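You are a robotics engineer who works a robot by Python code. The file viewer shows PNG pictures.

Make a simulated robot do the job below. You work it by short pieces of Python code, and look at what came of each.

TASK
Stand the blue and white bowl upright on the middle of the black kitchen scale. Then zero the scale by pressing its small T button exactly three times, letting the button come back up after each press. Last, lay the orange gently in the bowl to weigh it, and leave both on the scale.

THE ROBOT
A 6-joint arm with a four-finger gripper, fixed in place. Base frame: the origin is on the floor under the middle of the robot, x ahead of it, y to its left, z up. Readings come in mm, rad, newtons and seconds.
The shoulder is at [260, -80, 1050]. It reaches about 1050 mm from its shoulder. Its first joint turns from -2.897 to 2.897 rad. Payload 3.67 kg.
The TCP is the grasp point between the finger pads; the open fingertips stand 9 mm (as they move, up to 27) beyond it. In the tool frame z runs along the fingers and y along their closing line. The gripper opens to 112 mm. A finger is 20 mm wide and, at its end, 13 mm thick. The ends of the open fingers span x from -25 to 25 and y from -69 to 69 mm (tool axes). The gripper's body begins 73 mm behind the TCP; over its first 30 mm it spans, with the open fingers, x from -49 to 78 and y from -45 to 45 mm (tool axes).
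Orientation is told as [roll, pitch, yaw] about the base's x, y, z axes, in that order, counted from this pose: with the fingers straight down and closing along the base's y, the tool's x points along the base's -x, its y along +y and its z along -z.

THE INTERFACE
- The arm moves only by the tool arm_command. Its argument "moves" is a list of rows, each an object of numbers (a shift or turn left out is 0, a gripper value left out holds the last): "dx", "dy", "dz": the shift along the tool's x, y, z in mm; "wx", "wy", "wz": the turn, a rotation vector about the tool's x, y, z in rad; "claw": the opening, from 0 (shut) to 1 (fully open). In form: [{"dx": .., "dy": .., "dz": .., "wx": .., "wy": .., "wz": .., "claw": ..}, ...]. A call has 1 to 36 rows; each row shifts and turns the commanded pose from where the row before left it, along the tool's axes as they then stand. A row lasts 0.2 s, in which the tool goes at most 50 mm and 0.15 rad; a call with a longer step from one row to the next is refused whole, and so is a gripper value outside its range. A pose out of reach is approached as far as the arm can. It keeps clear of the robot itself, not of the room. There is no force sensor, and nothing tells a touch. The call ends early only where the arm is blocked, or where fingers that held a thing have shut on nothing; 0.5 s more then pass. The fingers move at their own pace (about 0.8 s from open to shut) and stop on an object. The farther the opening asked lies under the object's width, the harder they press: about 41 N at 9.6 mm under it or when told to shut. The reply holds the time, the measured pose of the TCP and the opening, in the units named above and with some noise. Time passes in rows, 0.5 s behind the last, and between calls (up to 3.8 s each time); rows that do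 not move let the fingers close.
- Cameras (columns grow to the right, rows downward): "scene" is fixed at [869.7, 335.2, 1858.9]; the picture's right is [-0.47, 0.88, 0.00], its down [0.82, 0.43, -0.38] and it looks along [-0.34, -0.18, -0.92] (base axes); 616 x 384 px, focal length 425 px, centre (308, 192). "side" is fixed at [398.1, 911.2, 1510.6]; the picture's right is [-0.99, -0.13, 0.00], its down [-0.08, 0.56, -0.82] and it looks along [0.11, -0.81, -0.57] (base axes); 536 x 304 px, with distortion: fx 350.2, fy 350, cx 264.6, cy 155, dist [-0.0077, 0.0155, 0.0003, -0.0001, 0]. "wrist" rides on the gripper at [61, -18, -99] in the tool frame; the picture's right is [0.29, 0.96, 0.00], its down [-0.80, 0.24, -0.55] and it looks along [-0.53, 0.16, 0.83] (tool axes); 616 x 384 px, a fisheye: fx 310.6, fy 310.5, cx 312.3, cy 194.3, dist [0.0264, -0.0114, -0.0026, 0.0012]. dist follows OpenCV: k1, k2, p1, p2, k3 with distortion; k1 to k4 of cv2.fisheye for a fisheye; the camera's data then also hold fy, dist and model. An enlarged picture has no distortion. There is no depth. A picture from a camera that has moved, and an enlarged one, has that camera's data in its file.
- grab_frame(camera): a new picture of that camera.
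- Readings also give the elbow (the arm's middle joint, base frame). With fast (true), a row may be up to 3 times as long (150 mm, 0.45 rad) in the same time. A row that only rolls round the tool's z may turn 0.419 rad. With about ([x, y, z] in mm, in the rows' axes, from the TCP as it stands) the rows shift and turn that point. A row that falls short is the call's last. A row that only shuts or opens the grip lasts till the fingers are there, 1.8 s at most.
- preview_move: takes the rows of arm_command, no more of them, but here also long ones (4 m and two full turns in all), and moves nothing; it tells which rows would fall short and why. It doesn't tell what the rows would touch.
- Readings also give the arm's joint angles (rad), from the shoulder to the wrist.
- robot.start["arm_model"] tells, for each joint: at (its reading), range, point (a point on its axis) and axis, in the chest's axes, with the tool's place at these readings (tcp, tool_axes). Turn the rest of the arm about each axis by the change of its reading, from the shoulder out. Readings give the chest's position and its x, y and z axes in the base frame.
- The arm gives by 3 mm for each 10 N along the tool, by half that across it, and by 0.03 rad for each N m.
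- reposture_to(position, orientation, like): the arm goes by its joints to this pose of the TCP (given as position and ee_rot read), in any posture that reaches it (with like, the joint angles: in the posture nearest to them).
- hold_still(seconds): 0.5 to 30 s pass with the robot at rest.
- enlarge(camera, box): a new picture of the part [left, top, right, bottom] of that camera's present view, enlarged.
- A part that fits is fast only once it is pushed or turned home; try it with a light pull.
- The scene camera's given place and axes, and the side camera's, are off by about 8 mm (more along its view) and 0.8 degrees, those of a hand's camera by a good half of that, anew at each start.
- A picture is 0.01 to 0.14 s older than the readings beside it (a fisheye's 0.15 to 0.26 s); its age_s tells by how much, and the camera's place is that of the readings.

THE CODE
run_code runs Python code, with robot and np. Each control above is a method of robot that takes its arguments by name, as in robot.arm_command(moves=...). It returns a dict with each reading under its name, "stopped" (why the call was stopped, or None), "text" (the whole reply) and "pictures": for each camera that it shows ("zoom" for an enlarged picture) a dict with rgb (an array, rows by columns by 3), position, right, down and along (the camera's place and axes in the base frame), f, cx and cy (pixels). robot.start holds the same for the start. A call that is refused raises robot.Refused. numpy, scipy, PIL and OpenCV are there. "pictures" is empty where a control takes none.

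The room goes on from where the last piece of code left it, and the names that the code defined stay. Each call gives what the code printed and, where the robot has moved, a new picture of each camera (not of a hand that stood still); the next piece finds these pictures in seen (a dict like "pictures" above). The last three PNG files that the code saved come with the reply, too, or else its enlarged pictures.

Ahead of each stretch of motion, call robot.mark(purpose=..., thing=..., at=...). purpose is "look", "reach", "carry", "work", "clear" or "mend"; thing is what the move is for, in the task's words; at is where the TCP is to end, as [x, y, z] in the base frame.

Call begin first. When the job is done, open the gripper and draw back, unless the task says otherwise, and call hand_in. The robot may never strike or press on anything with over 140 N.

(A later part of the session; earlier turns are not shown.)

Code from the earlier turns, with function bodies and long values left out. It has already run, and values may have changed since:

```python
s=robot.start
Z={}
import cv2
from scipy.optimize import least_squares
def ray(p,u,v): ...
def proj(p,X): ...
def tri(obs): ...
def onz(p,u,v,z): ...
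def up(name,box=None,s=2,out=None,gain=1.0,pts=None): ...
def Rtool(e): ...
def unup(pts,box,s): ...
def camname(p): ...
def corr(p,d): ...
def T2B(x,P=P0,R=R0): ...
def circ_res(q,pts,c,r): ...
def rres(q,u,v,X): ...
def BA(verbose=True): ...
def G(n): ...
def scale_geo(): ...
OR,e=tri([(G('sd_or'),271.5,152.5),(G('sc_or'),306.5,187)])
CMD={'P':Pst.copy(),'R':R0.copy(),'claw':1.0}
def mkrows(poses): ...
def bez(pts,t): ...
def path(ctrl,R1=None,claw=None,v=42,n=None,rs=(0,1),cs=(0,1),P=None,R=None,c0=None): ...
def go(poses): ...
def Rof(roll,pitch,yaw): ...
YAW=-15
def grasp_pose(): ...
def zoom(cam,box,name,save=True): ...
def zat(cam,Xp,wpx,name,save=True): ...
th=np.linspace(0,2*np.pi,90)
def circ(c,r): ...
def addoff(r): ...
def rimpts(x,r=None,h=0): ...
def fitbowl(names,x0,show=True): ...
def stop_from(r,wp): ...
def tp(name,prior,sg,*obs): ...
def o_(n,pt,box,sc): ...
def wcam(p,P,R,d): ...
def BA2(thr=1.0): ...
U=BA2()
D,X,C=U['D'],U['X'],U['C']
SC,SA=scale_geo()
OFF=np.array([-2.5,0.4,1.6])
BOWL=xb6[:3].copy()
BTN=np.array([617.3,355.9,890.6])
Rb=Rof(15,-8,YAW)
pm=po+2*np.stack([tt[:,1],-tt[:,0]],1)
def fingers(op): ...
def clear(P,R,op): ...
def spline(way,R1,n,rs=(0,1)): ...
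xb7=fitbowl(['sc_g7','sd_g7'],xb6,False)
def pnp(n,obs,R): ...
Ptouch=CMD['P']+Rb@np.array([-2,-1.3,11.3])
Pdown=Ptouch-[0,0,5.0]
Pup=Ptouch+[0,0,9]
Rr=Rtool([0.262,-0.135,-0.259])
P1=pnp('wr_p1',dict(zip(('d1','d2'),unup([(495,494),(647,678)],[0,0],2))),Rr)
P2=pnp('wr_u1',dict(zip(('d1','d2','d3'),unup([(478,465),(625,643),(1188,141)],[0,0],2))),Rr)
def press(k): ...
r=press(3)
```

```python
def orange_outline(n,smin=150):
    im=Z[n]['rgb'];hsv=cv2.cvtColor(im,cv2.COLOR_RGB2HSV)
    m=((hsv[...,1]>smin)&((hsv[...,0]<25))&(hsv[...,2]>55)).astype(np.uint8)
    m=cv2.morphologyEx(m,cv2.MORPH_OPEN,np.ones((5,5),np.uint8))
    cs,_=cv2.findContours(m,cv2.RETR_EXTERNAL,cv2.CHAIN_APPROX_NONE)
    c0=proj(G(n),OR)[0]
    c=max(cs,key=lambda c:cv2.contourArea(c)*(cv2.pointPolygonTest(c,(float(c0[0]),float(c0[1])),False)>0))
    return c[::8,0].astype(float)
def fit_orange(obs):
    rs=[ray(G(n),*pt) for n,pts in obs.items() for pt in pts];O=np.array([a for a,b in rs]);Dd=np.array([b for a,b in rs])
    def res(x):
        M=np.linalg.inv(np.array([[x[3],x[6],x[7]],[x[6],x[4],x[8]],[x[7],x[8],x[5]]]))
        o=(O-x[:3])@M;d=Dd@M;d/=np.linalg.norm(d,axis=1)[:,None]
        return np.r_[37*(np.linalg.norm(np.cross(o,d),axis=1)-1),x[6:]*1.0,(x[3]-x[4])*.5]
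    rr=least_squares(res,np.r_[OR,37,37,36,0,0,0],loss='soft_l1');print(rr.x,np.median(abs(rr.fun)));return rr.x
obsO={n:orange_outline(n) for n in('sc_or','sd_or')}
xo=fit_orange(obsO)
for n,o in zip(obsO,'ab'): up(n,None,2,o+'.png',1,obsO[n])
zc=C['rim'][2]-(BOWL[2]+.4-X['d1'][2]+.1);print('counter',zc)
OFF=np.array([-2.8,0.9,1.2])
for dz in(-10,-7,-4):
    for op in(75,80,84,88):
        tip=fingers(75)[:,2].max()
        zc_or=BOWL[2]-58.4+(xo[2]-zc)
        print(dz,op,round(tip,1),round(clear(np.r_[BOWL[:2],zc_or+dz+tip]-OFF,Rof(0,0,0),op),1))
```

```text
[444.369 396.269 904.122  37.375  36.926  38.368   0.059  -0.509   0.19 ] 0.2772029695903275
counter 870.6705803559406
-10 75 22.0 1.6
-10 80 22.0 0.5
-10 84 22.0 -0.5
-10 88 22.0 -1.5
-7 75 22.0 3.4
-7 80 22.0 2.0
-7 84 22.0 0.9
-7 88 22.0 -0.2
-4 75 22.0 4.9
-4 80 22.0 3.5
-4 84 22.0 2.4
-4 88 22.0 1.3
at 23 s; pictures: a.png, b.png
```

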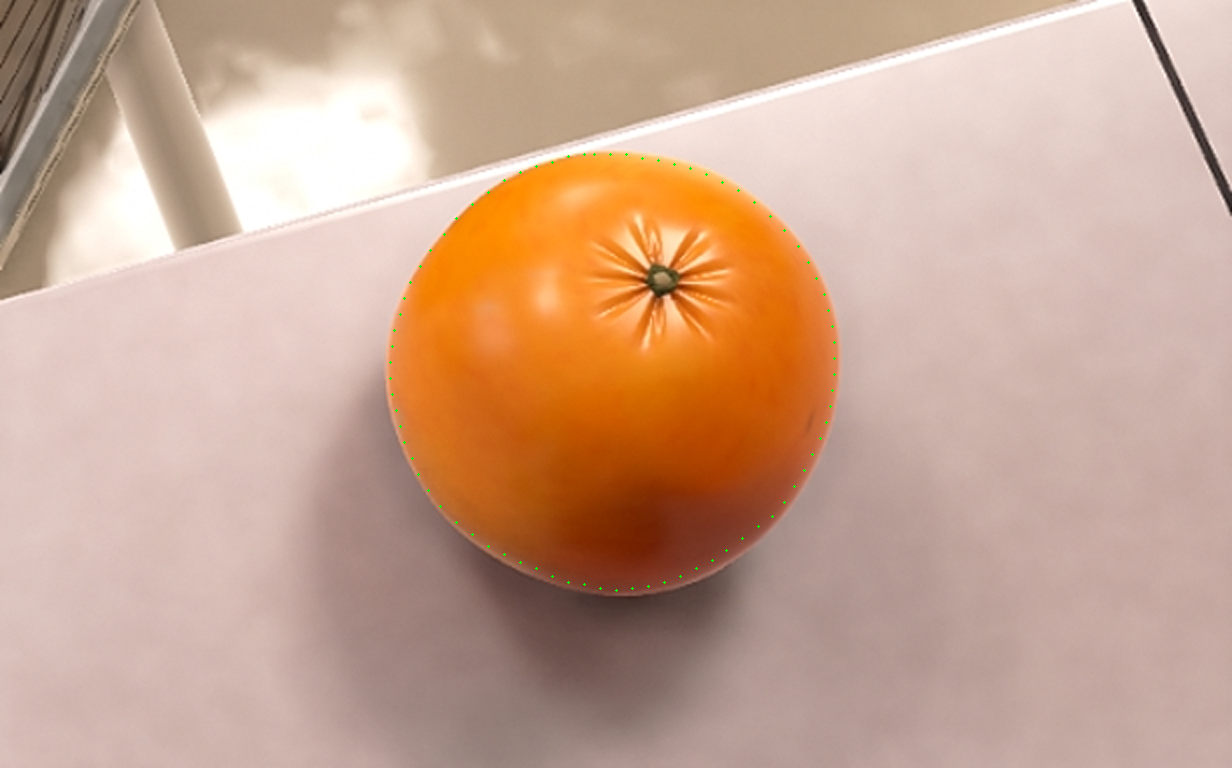

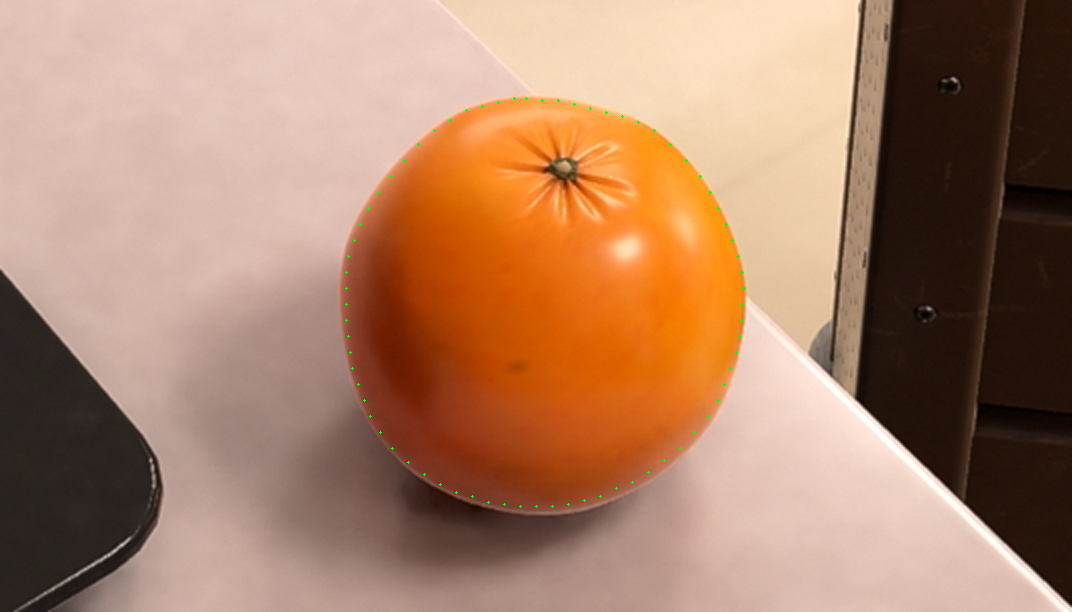

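```python
OR=np.array([444.6,396.6,903.7])
Ro=Rof(0,0,YAW)
Po=OR+[0,0,18]-OFF
Poh=Po+[0,0,52]
P=CMD['P']
pl=path([P-95*Rb[:,2]+[-5,0,0],Poh+[25,-5,70],Poh],Ro,claw=.88,v=36,rs=(.15,.85),cs=(.25,.65))
op=0
for i,(p_,r_,c_) in enumerate(pl):
    op=op if c_ is None else 112*c_
    W=p_+OFF+fingers(op)@r_.T;W0=p_+OFF+fingers(0)@r_.T
    print(i,p_,round(op),round(clear(p_,r_,op),1),round(np.linalg.norm(W-OR,axis=1).min()-38,1),round(np.linalg.norm(W0-OR,axis=1).min()-38,1))
print(robot.preview_move(moves=mkrows(pl+[(Po,Ro,None),(Po+[0,0,120],Ro,None),(np.r_[BOWL[:2],1040],Ro,None),(np.r_[BOWL[:2],945],Ro,None)]))['text'])
sc=G(s['pictures']['scene']);sd=G(s['pictures']['side'])
print('pole',tri([(sc,406,100),(sd,427,285)]),r['elbow'])
```

```text
0 [635.738 348.91  931.499] 0 15.3 132.2 132.2
1 [629.679 346.689 946.208] 0 20.2 130.0 130.0
2 [616.483 346.018 966.2  ] 0 20.5 120.7 120.7
3 [594.938 349.045 986.292] 12 20.4 105.5 105.9
4 [ 566.771  356.05  1002.053] 45 28.4 88.3 87.7
5 [ 535.27   365.821 1010.994] 78 41.5 77.5 69.3
6 [ 504.05   376.552 1011.927] 99 52.8 72.5 52.8
7 [ 477.057  386.16  1004.562] 99 62.7 61.7 39.0
8 [458.464 392.555 991.003] 99 73.0 50.2 25.4
9 [449.642 395.183 977.892] 99 78.9 39.7 12.3
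10 [447.4 395.7 972.5] 99 80.7 35.8 7.1
every row is in reach
pole (array([  0.138, 230.248, 659.674]), [33.9, 33.9]) [378.5, 104.8, 1415.9]
at 23 s; pictures: scene, wrist, side
```

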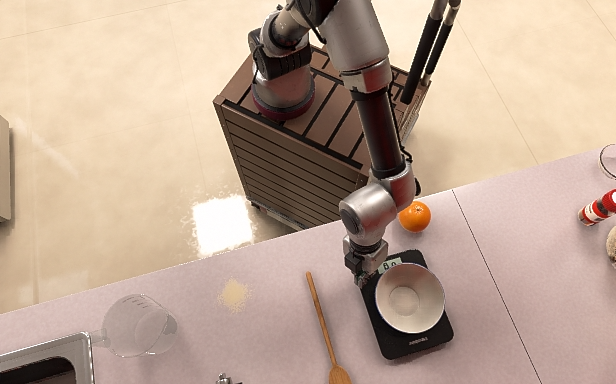

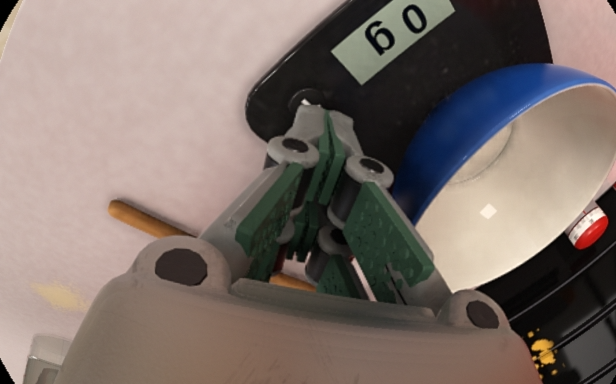

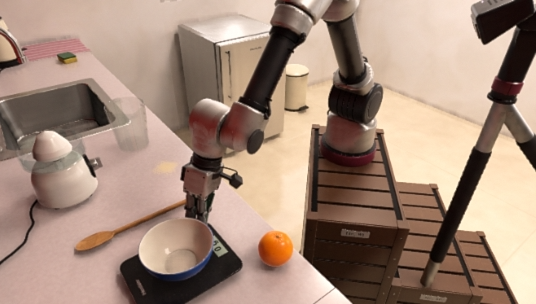

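```python
robot.mark(purpose='reach',thing='orange',at=(Po+OFF).round(1).tolist())
pl[3]=(pl[3][0],pl[3][1],.15)
r=go(pl);addoff(r)
p=zat('wrist',OR,260,'wr_o1',False);p=zat('side',OR+[0,0,30],130,'sd_o1',False)
def sph(n,c,rad):
    q=G(n);v=c-q['position'];L=np.linalg.norm(v);v=v/L;a=np.cross(v,[0,0,1]);a/=np.linalg.norm(a);b=np.cross(v,a)
    return proj(q,c+rad*L/np.sqrt(L*L-rad*rad)*(np.cos(th)[:,None]*a+np.sin(th)[:,None]*b))
up('wr_o1',None,2,'a.png',1,sph('wr_o1',OR,38))
up('sd_o1',None,2,'b.png',1.3,np.vstack([sph('sd_o1',OR,38),proj(G('sd_o1'),np.array([CMD['P']+OFF+Ro@[x,y,fingers(r['opening'])[:,2].max()] for x in(-25,25) for y in(-r['opening']/2,r['opening']/2)]))]))
```

```text
stopped None t 25.9 pos [444.2, 399.3, 973.8] rot [-0.004, -0.003, -0.266] open 97.9 err [-3.2  3.6  1.3] [-0.005 -0.002 -0.004] q [-1.34, 0.386, 0.0, 1.899, -0.005, 0.859, 1.609]
offs [-3.2  3.6  1.3] [-2.62   2.199  1.1  ] mean [-2.558  0.762  1.494]
at 26 s; pictures: scene, wrist, side, a.png, b.png
```

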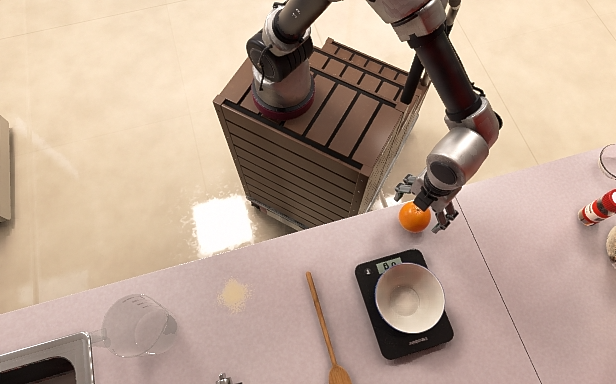

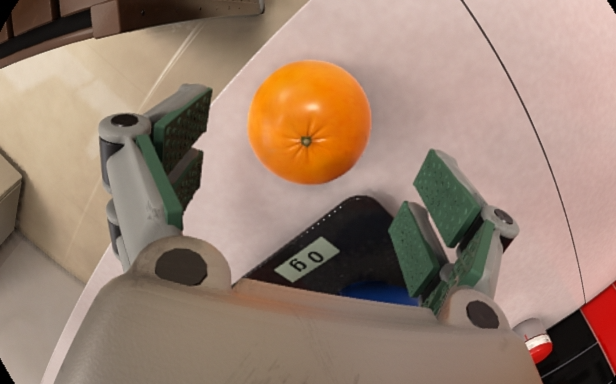

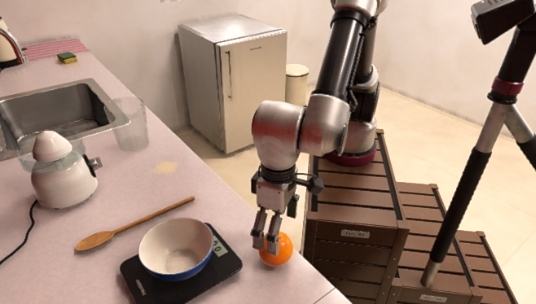

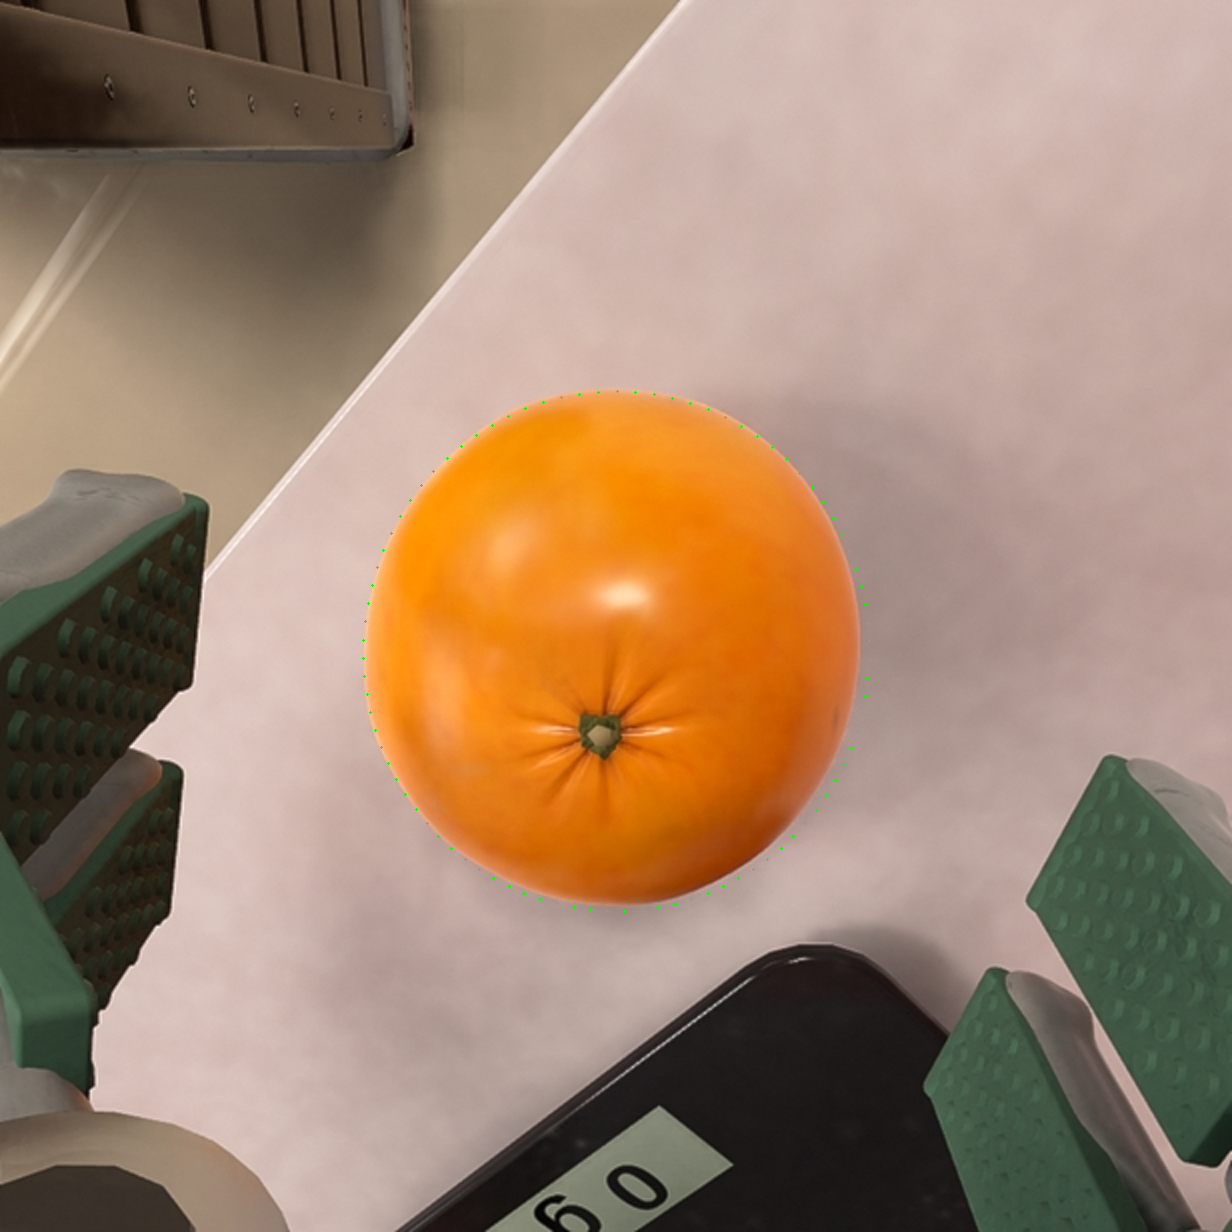

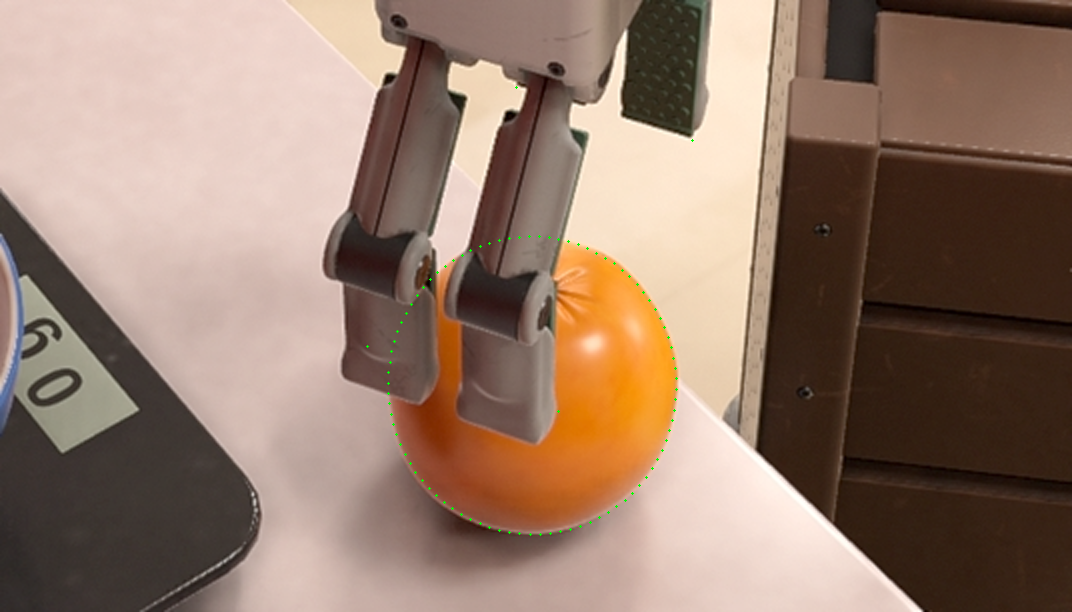

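```python
Po2=Po+[-.4,-1.5,-1.0]
robot.mark(purpose='reach',thing='orange',at=(Po2+OFF).round(1).tolist())
pl=path([Po2],n=4)
pl+=[(pl[-1][0],Ro,.595)]
r=go(pl);addoff(r)
p=zat('wrist',OR,330,'wr_o2');p=zat('side',OR+[0,0,20],110,'sd_o2');p=zat('scene',OR,110,'sc_o2')
```

```text
stopped None t 27.7 pos [444.4, 395.9, 922.1] rot [-0.005, -0.001, -0.266] open 69.9 err [-2.6  1.7  2.6] [-0.005  0.    -0.004] q [-1.342, 0.459, 0.0, 1.951, -0.003, 0.737, 1.609]
offs [-2.6  1.7  2.6] [-3.12   1.399  3.2  ] mean [-2.588  0.841  1.634]
at 28 s; pictures: scene, wrist, side, wr_o2.png, sd_o2.png, sc_o2.png
```

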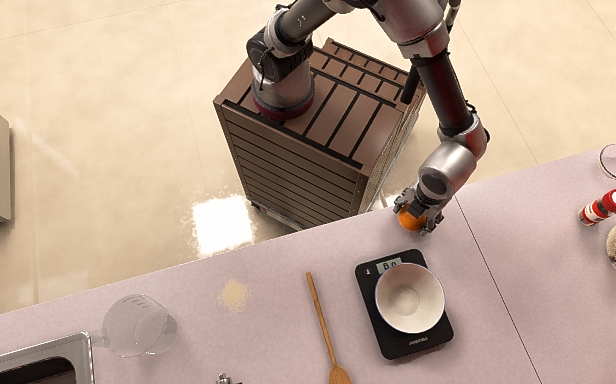

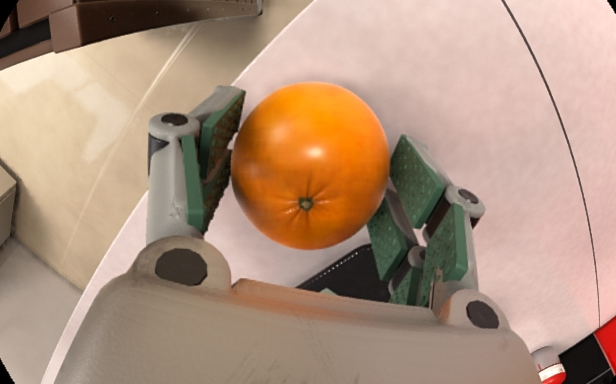

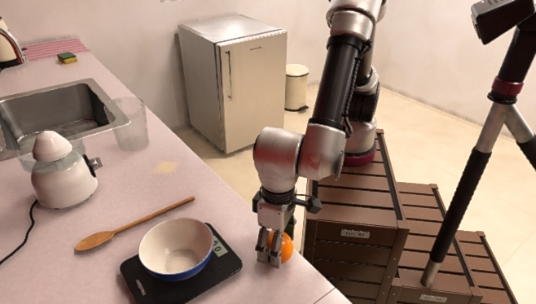

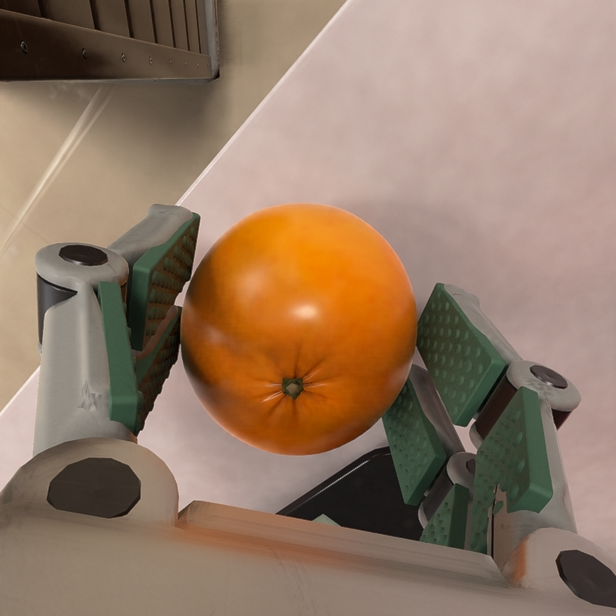

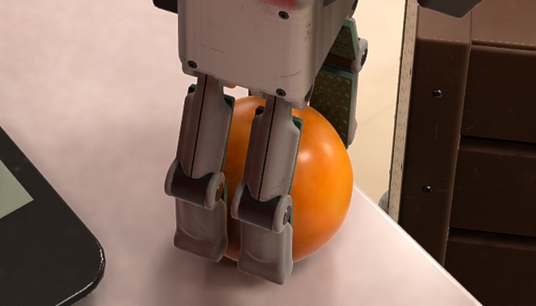

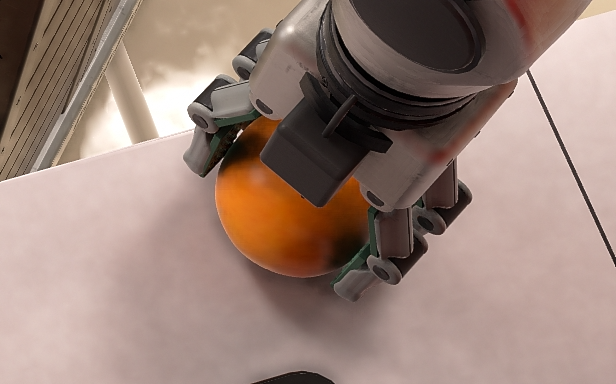

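```python
Pog=CMD['P'].copy()
floor_up=(C['floor'][2]-C['rim'][2])+BOWL[2]+.4-zc
Pin=np.r_[BOWL[:2]-np.array([-2.9,1.3]),Pog[2]+floor_up];print(floor_up,Pin)
robot.mark(purpose='carry',thing='orange',at=(Pin+OFF).round(1).tolist())
r=go(path([Pog+[1,0,24]],n=3))
p=zat('wrist',OR+[0,0,24],330,'wr_o3');p=zat('side',OR+[0,0,44],110,'sd_o3')
```

```text
26.23554520665141 [642.81  455.565 945.736]
stopped None t 28.7 pos [444.2, 394.6, 946.0] rot [-0.004, -0.001, -0.266] open 69.9 err [-3.8  0.4  2.5] [-0.004  0.    -0.004] q [-1.34, 0.421, 0.0, 1.934, -0.003, 0.791, 1.607]
at 29 s; pictures: scene, wrist, side, wr_o3.png, sd_o3.png
```

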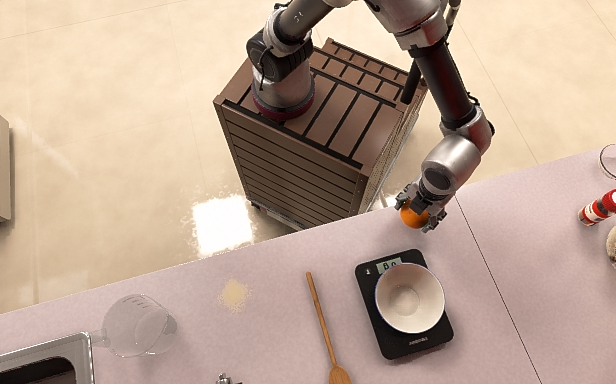

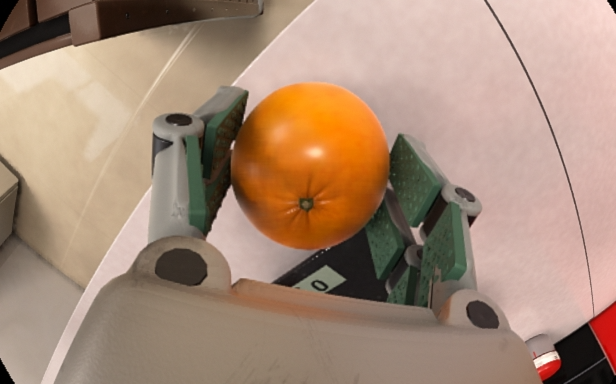

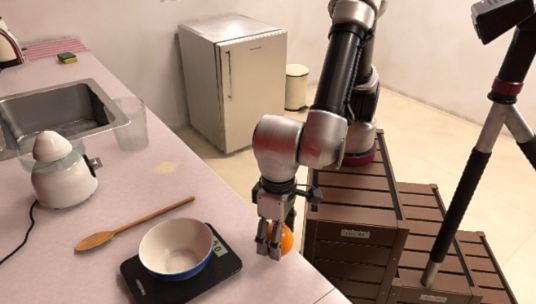

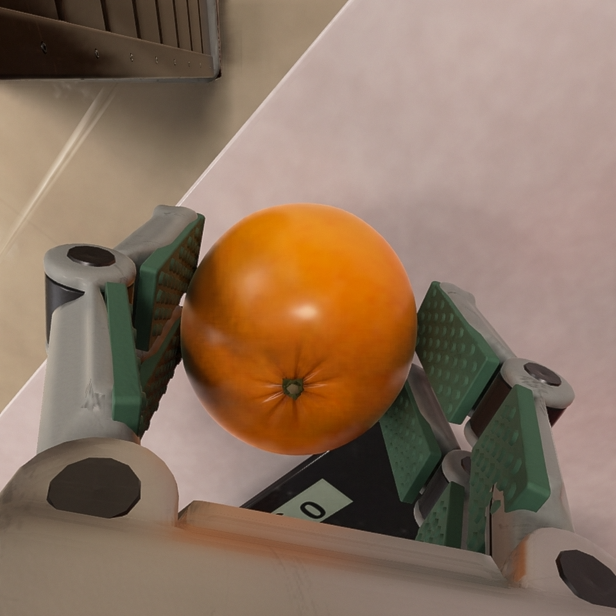

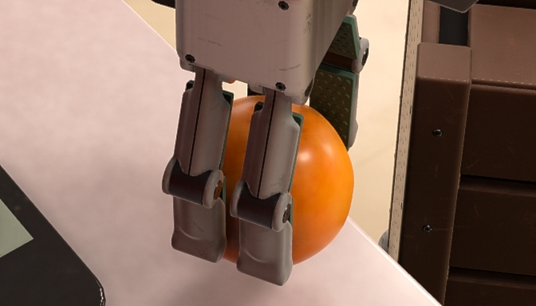

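```python
P=CMD['P'];Pih=Pin+[0,0,14]
pl=path([P+[25,8,95],Pih+[-5,-1.5,125],Pih],v=32)
mn=1e9
for p_,r_,_ in pl:
    oc=p_+OFF-[0,0,17.5]-BOWL;q=np.array([np.hypot(*oc[:2]),oc[2]])
    a,b=clear(p_,r_,72),np.linalg.norm(pm-q,axis=1).min()-40;print(p_,round(a,1),round(b,1));mn=min(mn,a,b)
assert mn>8
r=go(pl);addoff(r)
p=zoom('wrist',[130,10,500,380],'wr_o4',False);p=zat('side',BOWL,130,'sd_o4',False);p=zat('scene',BOWL,150,'sc_o4',False)
Ps,Rs_=stop_from(r,Z['wr_o4']);print(Ps,BOWL)
tpp=np.array([Ps+Rs_@U['T'][k] for k in('scr1','scr2','scr3','scr4')])
for n,o in zip(('wr_o4','sd_o4','sc_o4'),'abc'):
    up(n,None,2,o+'.png',1.2,np.vstack([proj(G(n),circ(BOWL,73.2)),proj(G(n),tpp)]))
```

```text
[449.156 394.569 947.539] 80.3 92.3
[453.263 395.877 958.526] 78.8 86.8
[461.795 398.582 974.275] 70.4 77.3
[475.886 403.038 992.113] 58.0 64.5
[ 495.627  409.27  1009.375] 47.9 50.1
[ 520.174  417.01  1023.747] 46.7 36.5
[ 548.072  425.798 1033.174] 54.3 27.0
[ 577.267  434.988 1035.537] 56.7 23.9
[ 604.511  443.557 1028.725] 49.9 25.5
[ 625.085  450.02  1012.834] 34.0 27.8
[636.491 453.597 993.084] 17.9 29.2
[641.179 455.061 975.659] 13.7 30.6
[642.577 455.494 963.946] 12.6 21.8
[642.81  455.565 959.736] 11.2 18.5
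stopped None t 31.9 pos [640.6, 456.7, 960.7] rot [-0.004, -0.001, -0.266] open 69.9 err [-2.21   1.135  0.964] [-0.004  0.    -0.004] q [-1.061, 0.705, 0.0, 1.374, -0.003, 1.066, 1.33]
offs [-2.21   1.135  0.964] [-2.83   1.834  1.364] mean [-2.582  0.899  1.592]
[640.353 456.765 960.937] [639.91  456.865 955.312]
at 32 s; pictures: scene, wrist, side, a.png, b.png, c.png
```

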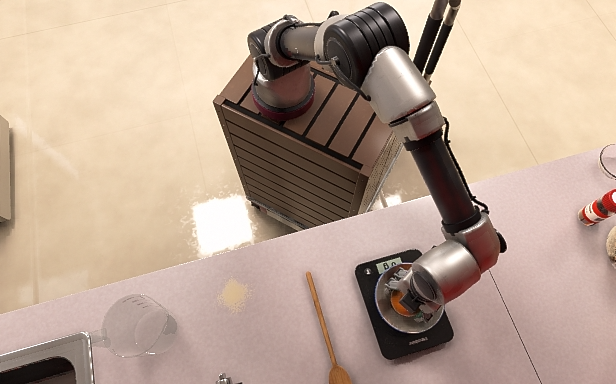

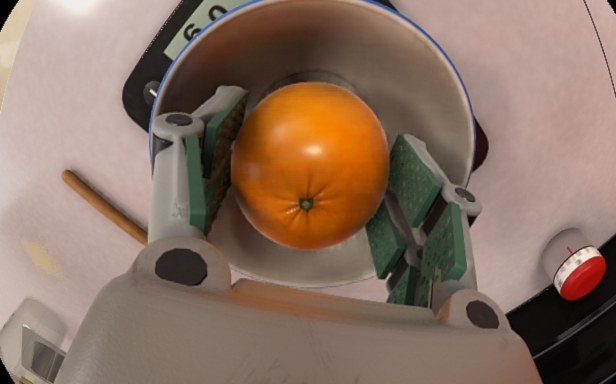

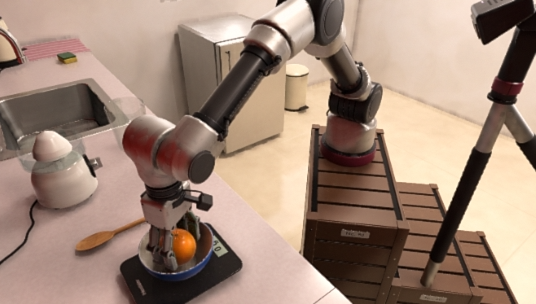

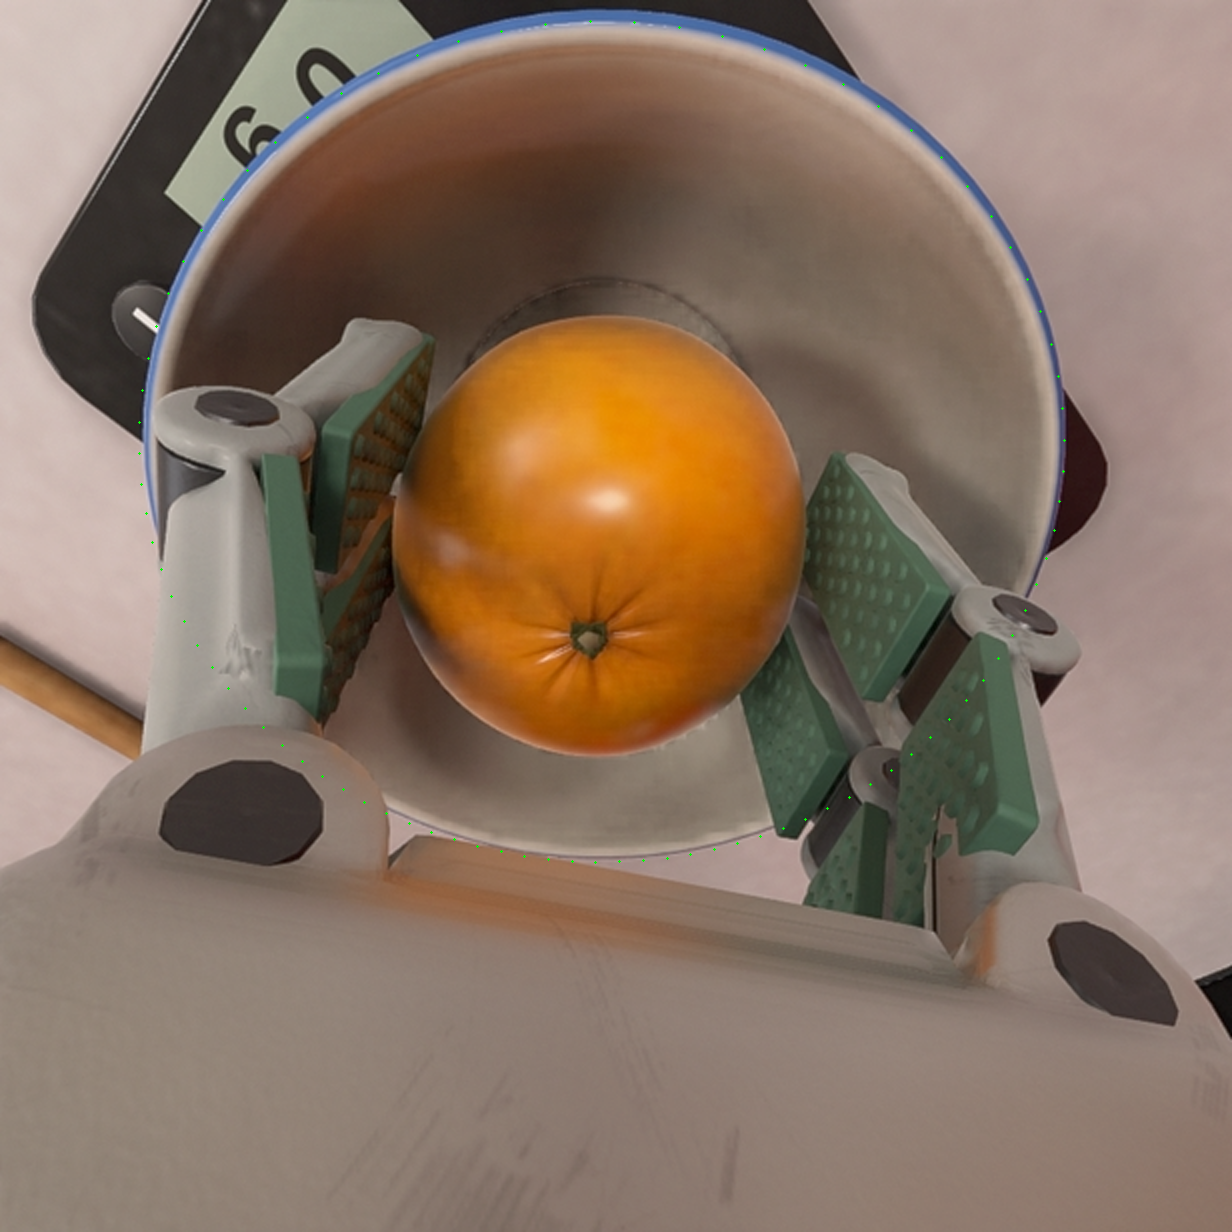

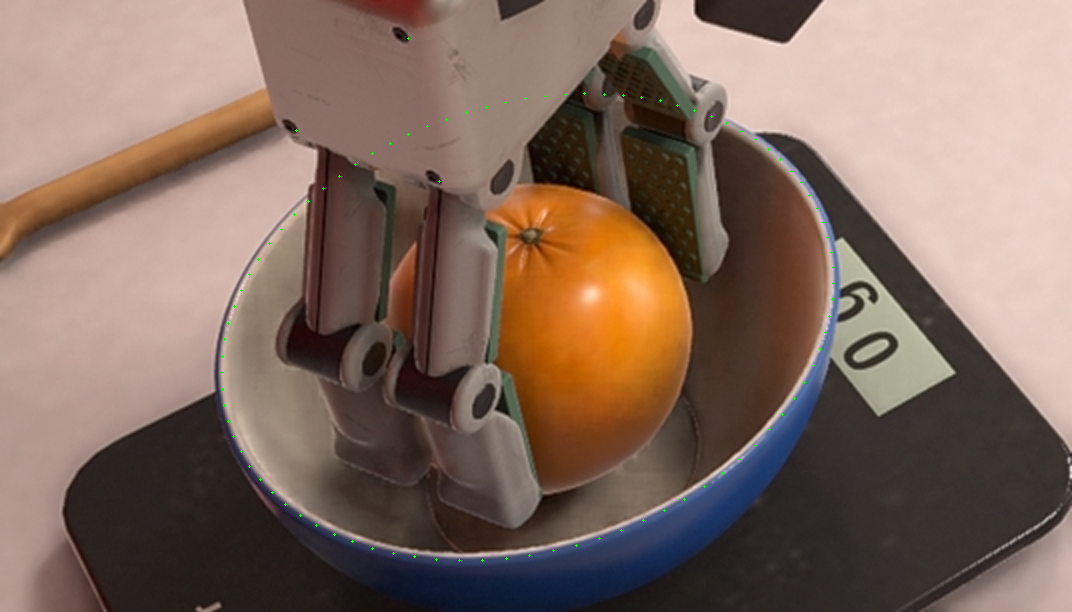

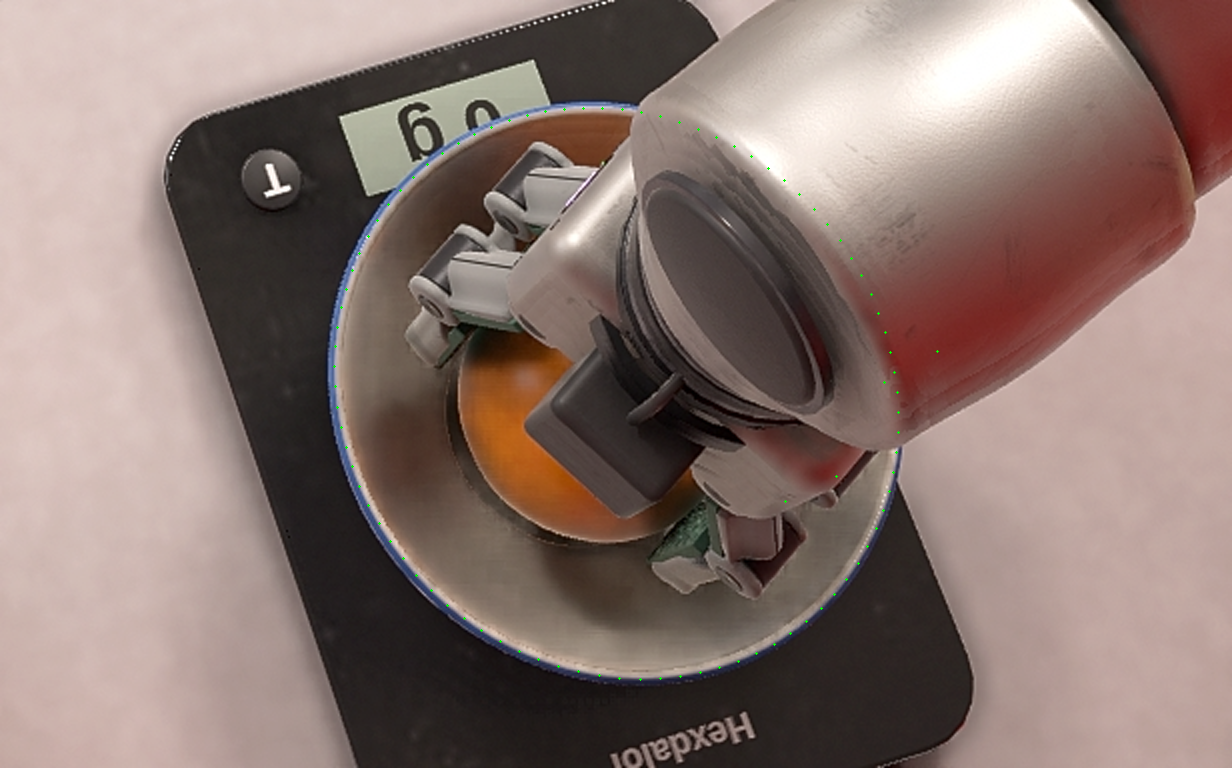

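```python
Pl=CMD['P']+[0,0,-13]
robot.mark(purpose='carry',thing='orange',at=(Pl+OFF).round(1).tolist())
r=go(path([Pl],n=5));addoff(r)
p=zat('side',BOWL-[0,0,20],130,'sd_o5')
```

```text
stopped None t 33.2 pos [640.2, 457.7, 947.0] rot [-0.004, -0.001, -0.266] open 69.9 err [-2.61   2.135  0.264] [-0.004  0.    -0.004] q [-1.063, 0.717, 0.0, 1.388, -0.003, 1.038, 1.33]
offs [-2.61   2.135  0.264] [-2.33   2.534  0.964] mean [-2.572  1.019  1.51 ]
at 33 s; pictures: scene, wrist, side, sd_o5.png
```

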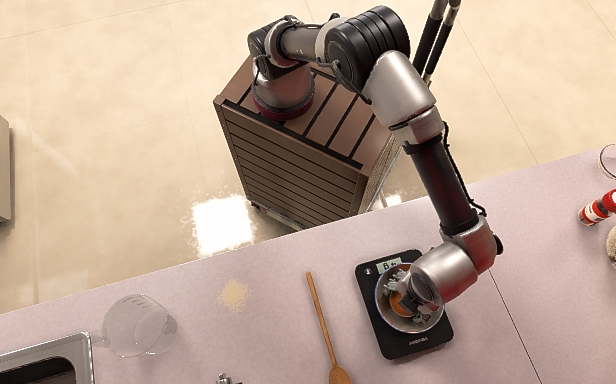

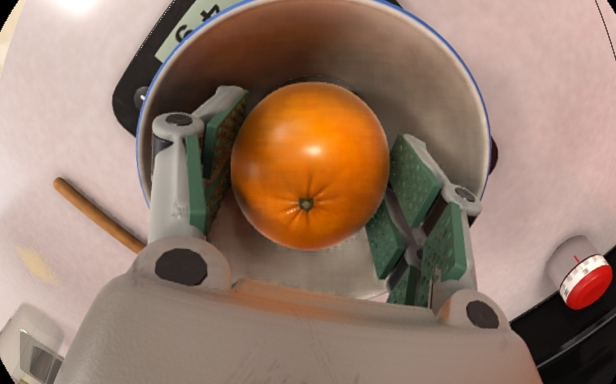

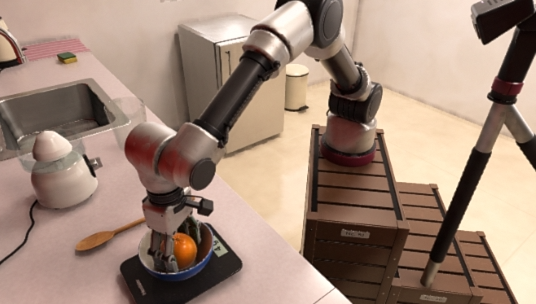

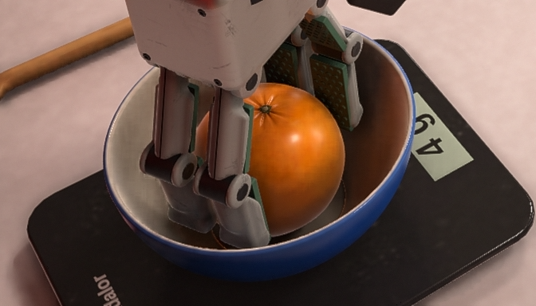

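```python
r=robot.hold_still(seconds=0.5);print(r['position'],r['opening'])
p=zat('side',BOWL-[0,0,20],130,'sd_o6');p=zoom('wrist',[110,0,510,384],'wr_o6')
print([round(clear(CMD['P'],Ro,o),1) for o in(70,76,80,84)])
```

```text
[640.1, 457.6, 947.3] 69.9
[np.float64(5.7), np.float64(4.0), np.float64(2.9), np.float64(1.8)]
at 34 s; pictures: scene, wrist, side, sd_o6.png, wr_o6.png
```

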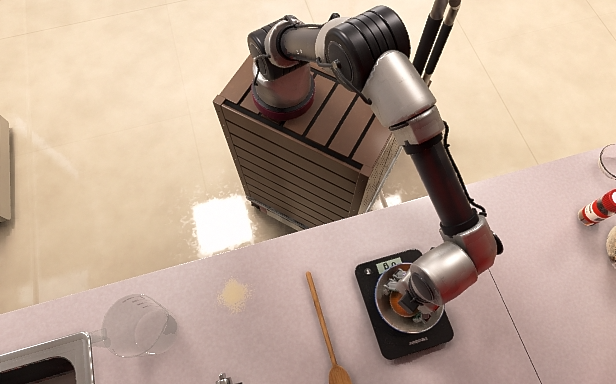

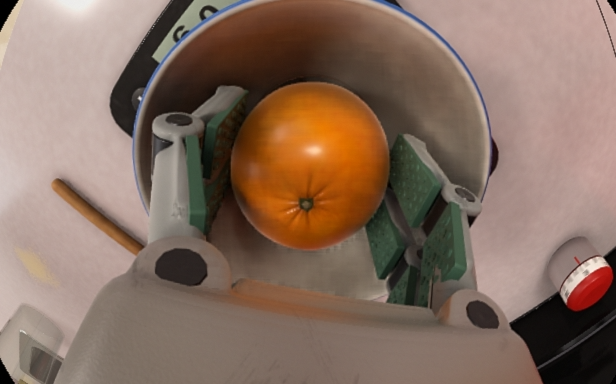

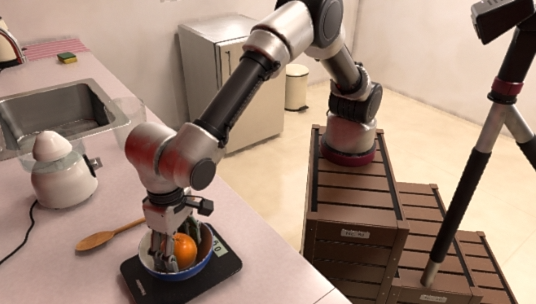

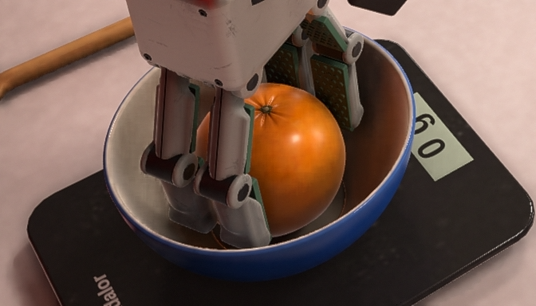

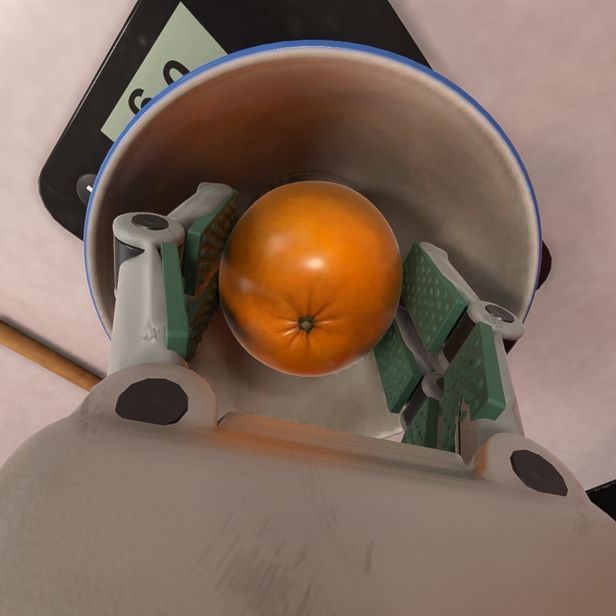

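```python
Pl=CMD['P']+[0,-.3,-1.2]
robot.mark(purpose='carry',thing='orange',at=(Pl+OFF).round(1).tolist())
r=go([(Pl,Ro,None),(Pl,Ro,None)])
p=zat('side',BOWL-[0,0,20],130,'sd_o7')
```

```text
stopped None t 34.2 pos [639.7, 456.9, 947.6] rot [-0.004, -0.001, -0.266] open 69.9 err [-3.11   1.635  2.064] [-0.004  0.    -0.004] q [-1.063, 0.716, 0.0, 1.391, -0.003, 1.037, 1.33]
at 34 s; pictures: scene, wrist, side, sd_o7.png
```

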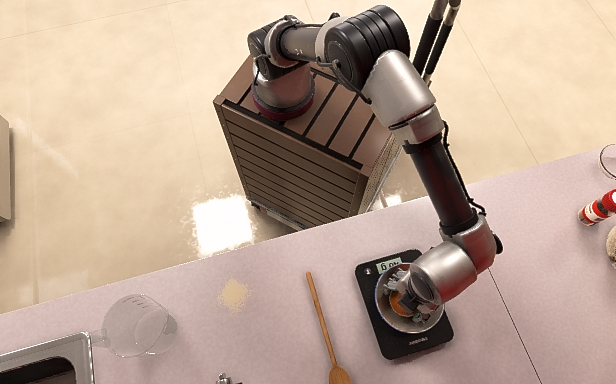

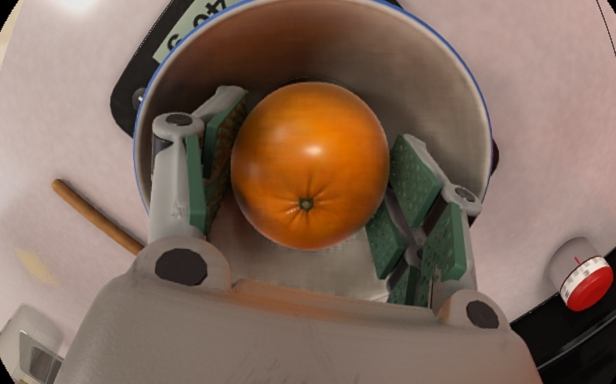

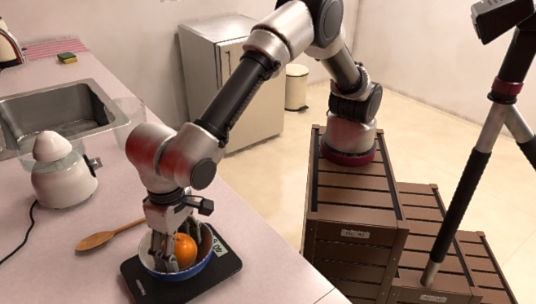

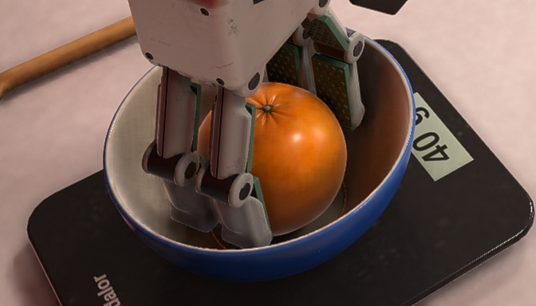

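```python
Pend=CMD['P']+[-45,-45,150]
robot.mark(purpose='clear',thing='orange',at=(Pend+OFF).round(1).tolist())
r=go([(CMD['P'].copy(),Ro,.705)])
p=zat('side',BOWL-[0,0,20],130,'sd_o8');p=zoom('wrist',[110,0,510,384],'wr_o8')
```

```text
stopped None t 35.0 pos [639.4, 457.4, 946.3] rot [-0.005, -0.001, -0.265] open 78.8 err [-3.41   2.135  0.764] [-0.005  0.    -0.003] q [-1.063, 0.719, 0.0, 1.388, -0.003, 1.038, 1.33]
at 35 s; pictures: scene, wrist, side, sd_o8.png, wr_o8.png
```

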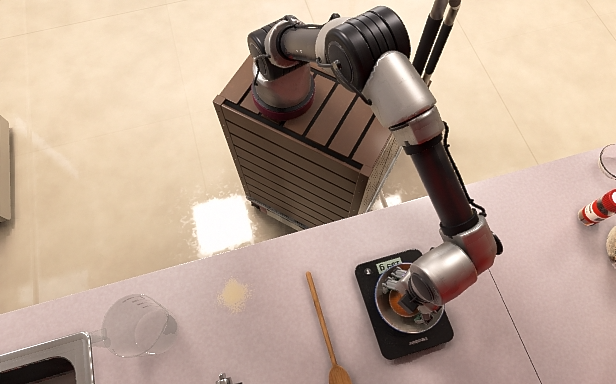

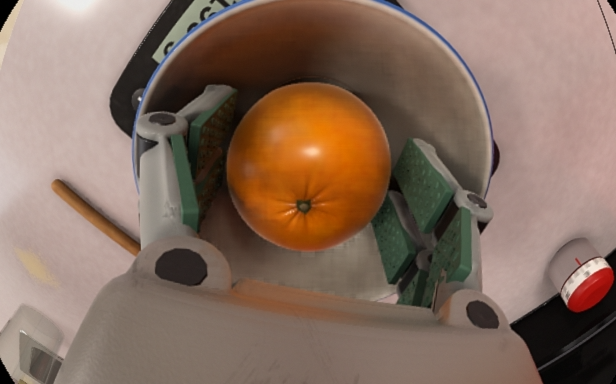

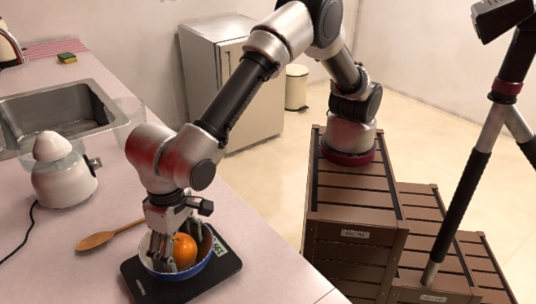

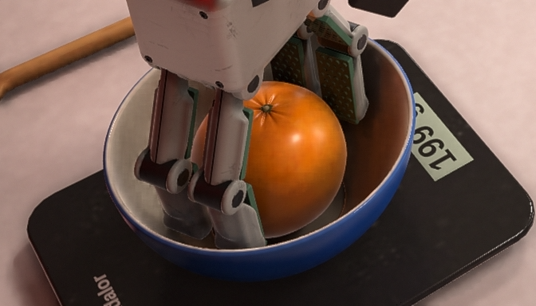

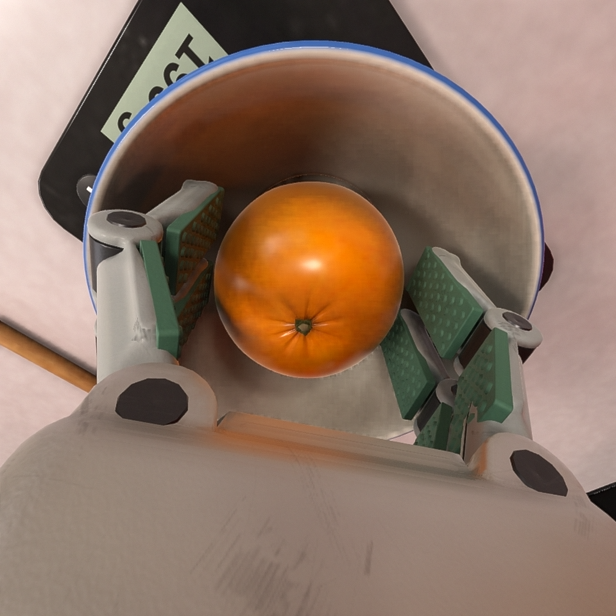

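```python
P=CMD['P'].copy()
way=[([0,0,5],None),([0,0,17],.75),([0,0,36],None),([0,0,60],1.0),([-4,-4,86],None),([-14,-14,111],None),([-28,-28,132],None),([-40,-40,145],None),([-45,-45,150],None)]
robot.mark(purpose='clear',thing='orange',at=(Pend+OFF).round(1).tolist())
r=go([(P+np.array(d),Ro,c) for d,c in way])
r=robot.hold_still(seconds=1.0)
p=zat('side',BOWL-[0,0,30],170,'sd_end');p=zat('scene',BOWL-[0,0,30],200,'sc_end');p=zat('wrist',BOWL-[0,20,30],330,'wr_end')
xe=fitbowl(['sc_end','sd_end'],xb7,False);print(SC)
print(proj(G('sc_end'),np.array([X[k] for k in('btn','logo')])))
```

```text
stopped None t 37.2 pos [595.0, 410.5, 1098.3] rot [-0.003, -0.003, -0.265] open 111.6 err [-2.81   0.235  2.764] [-0.004 -0.002 -0.003] q [-1.091, 0.445, 0.0, 1.443, -0.003, 1.253, 1.358]
['sc_end', 'sd_end'] [640.095 456.683 955.696] tilt deg [-0.274  0.349] n [69, 43] med 0.05
[639.669 455.598]
[[187.67  106.664]
 [342.071 320.538]]
at 38 s; pictures: scene, wrist, side, sd_end.png, sc_end.png, wr_end.png
```

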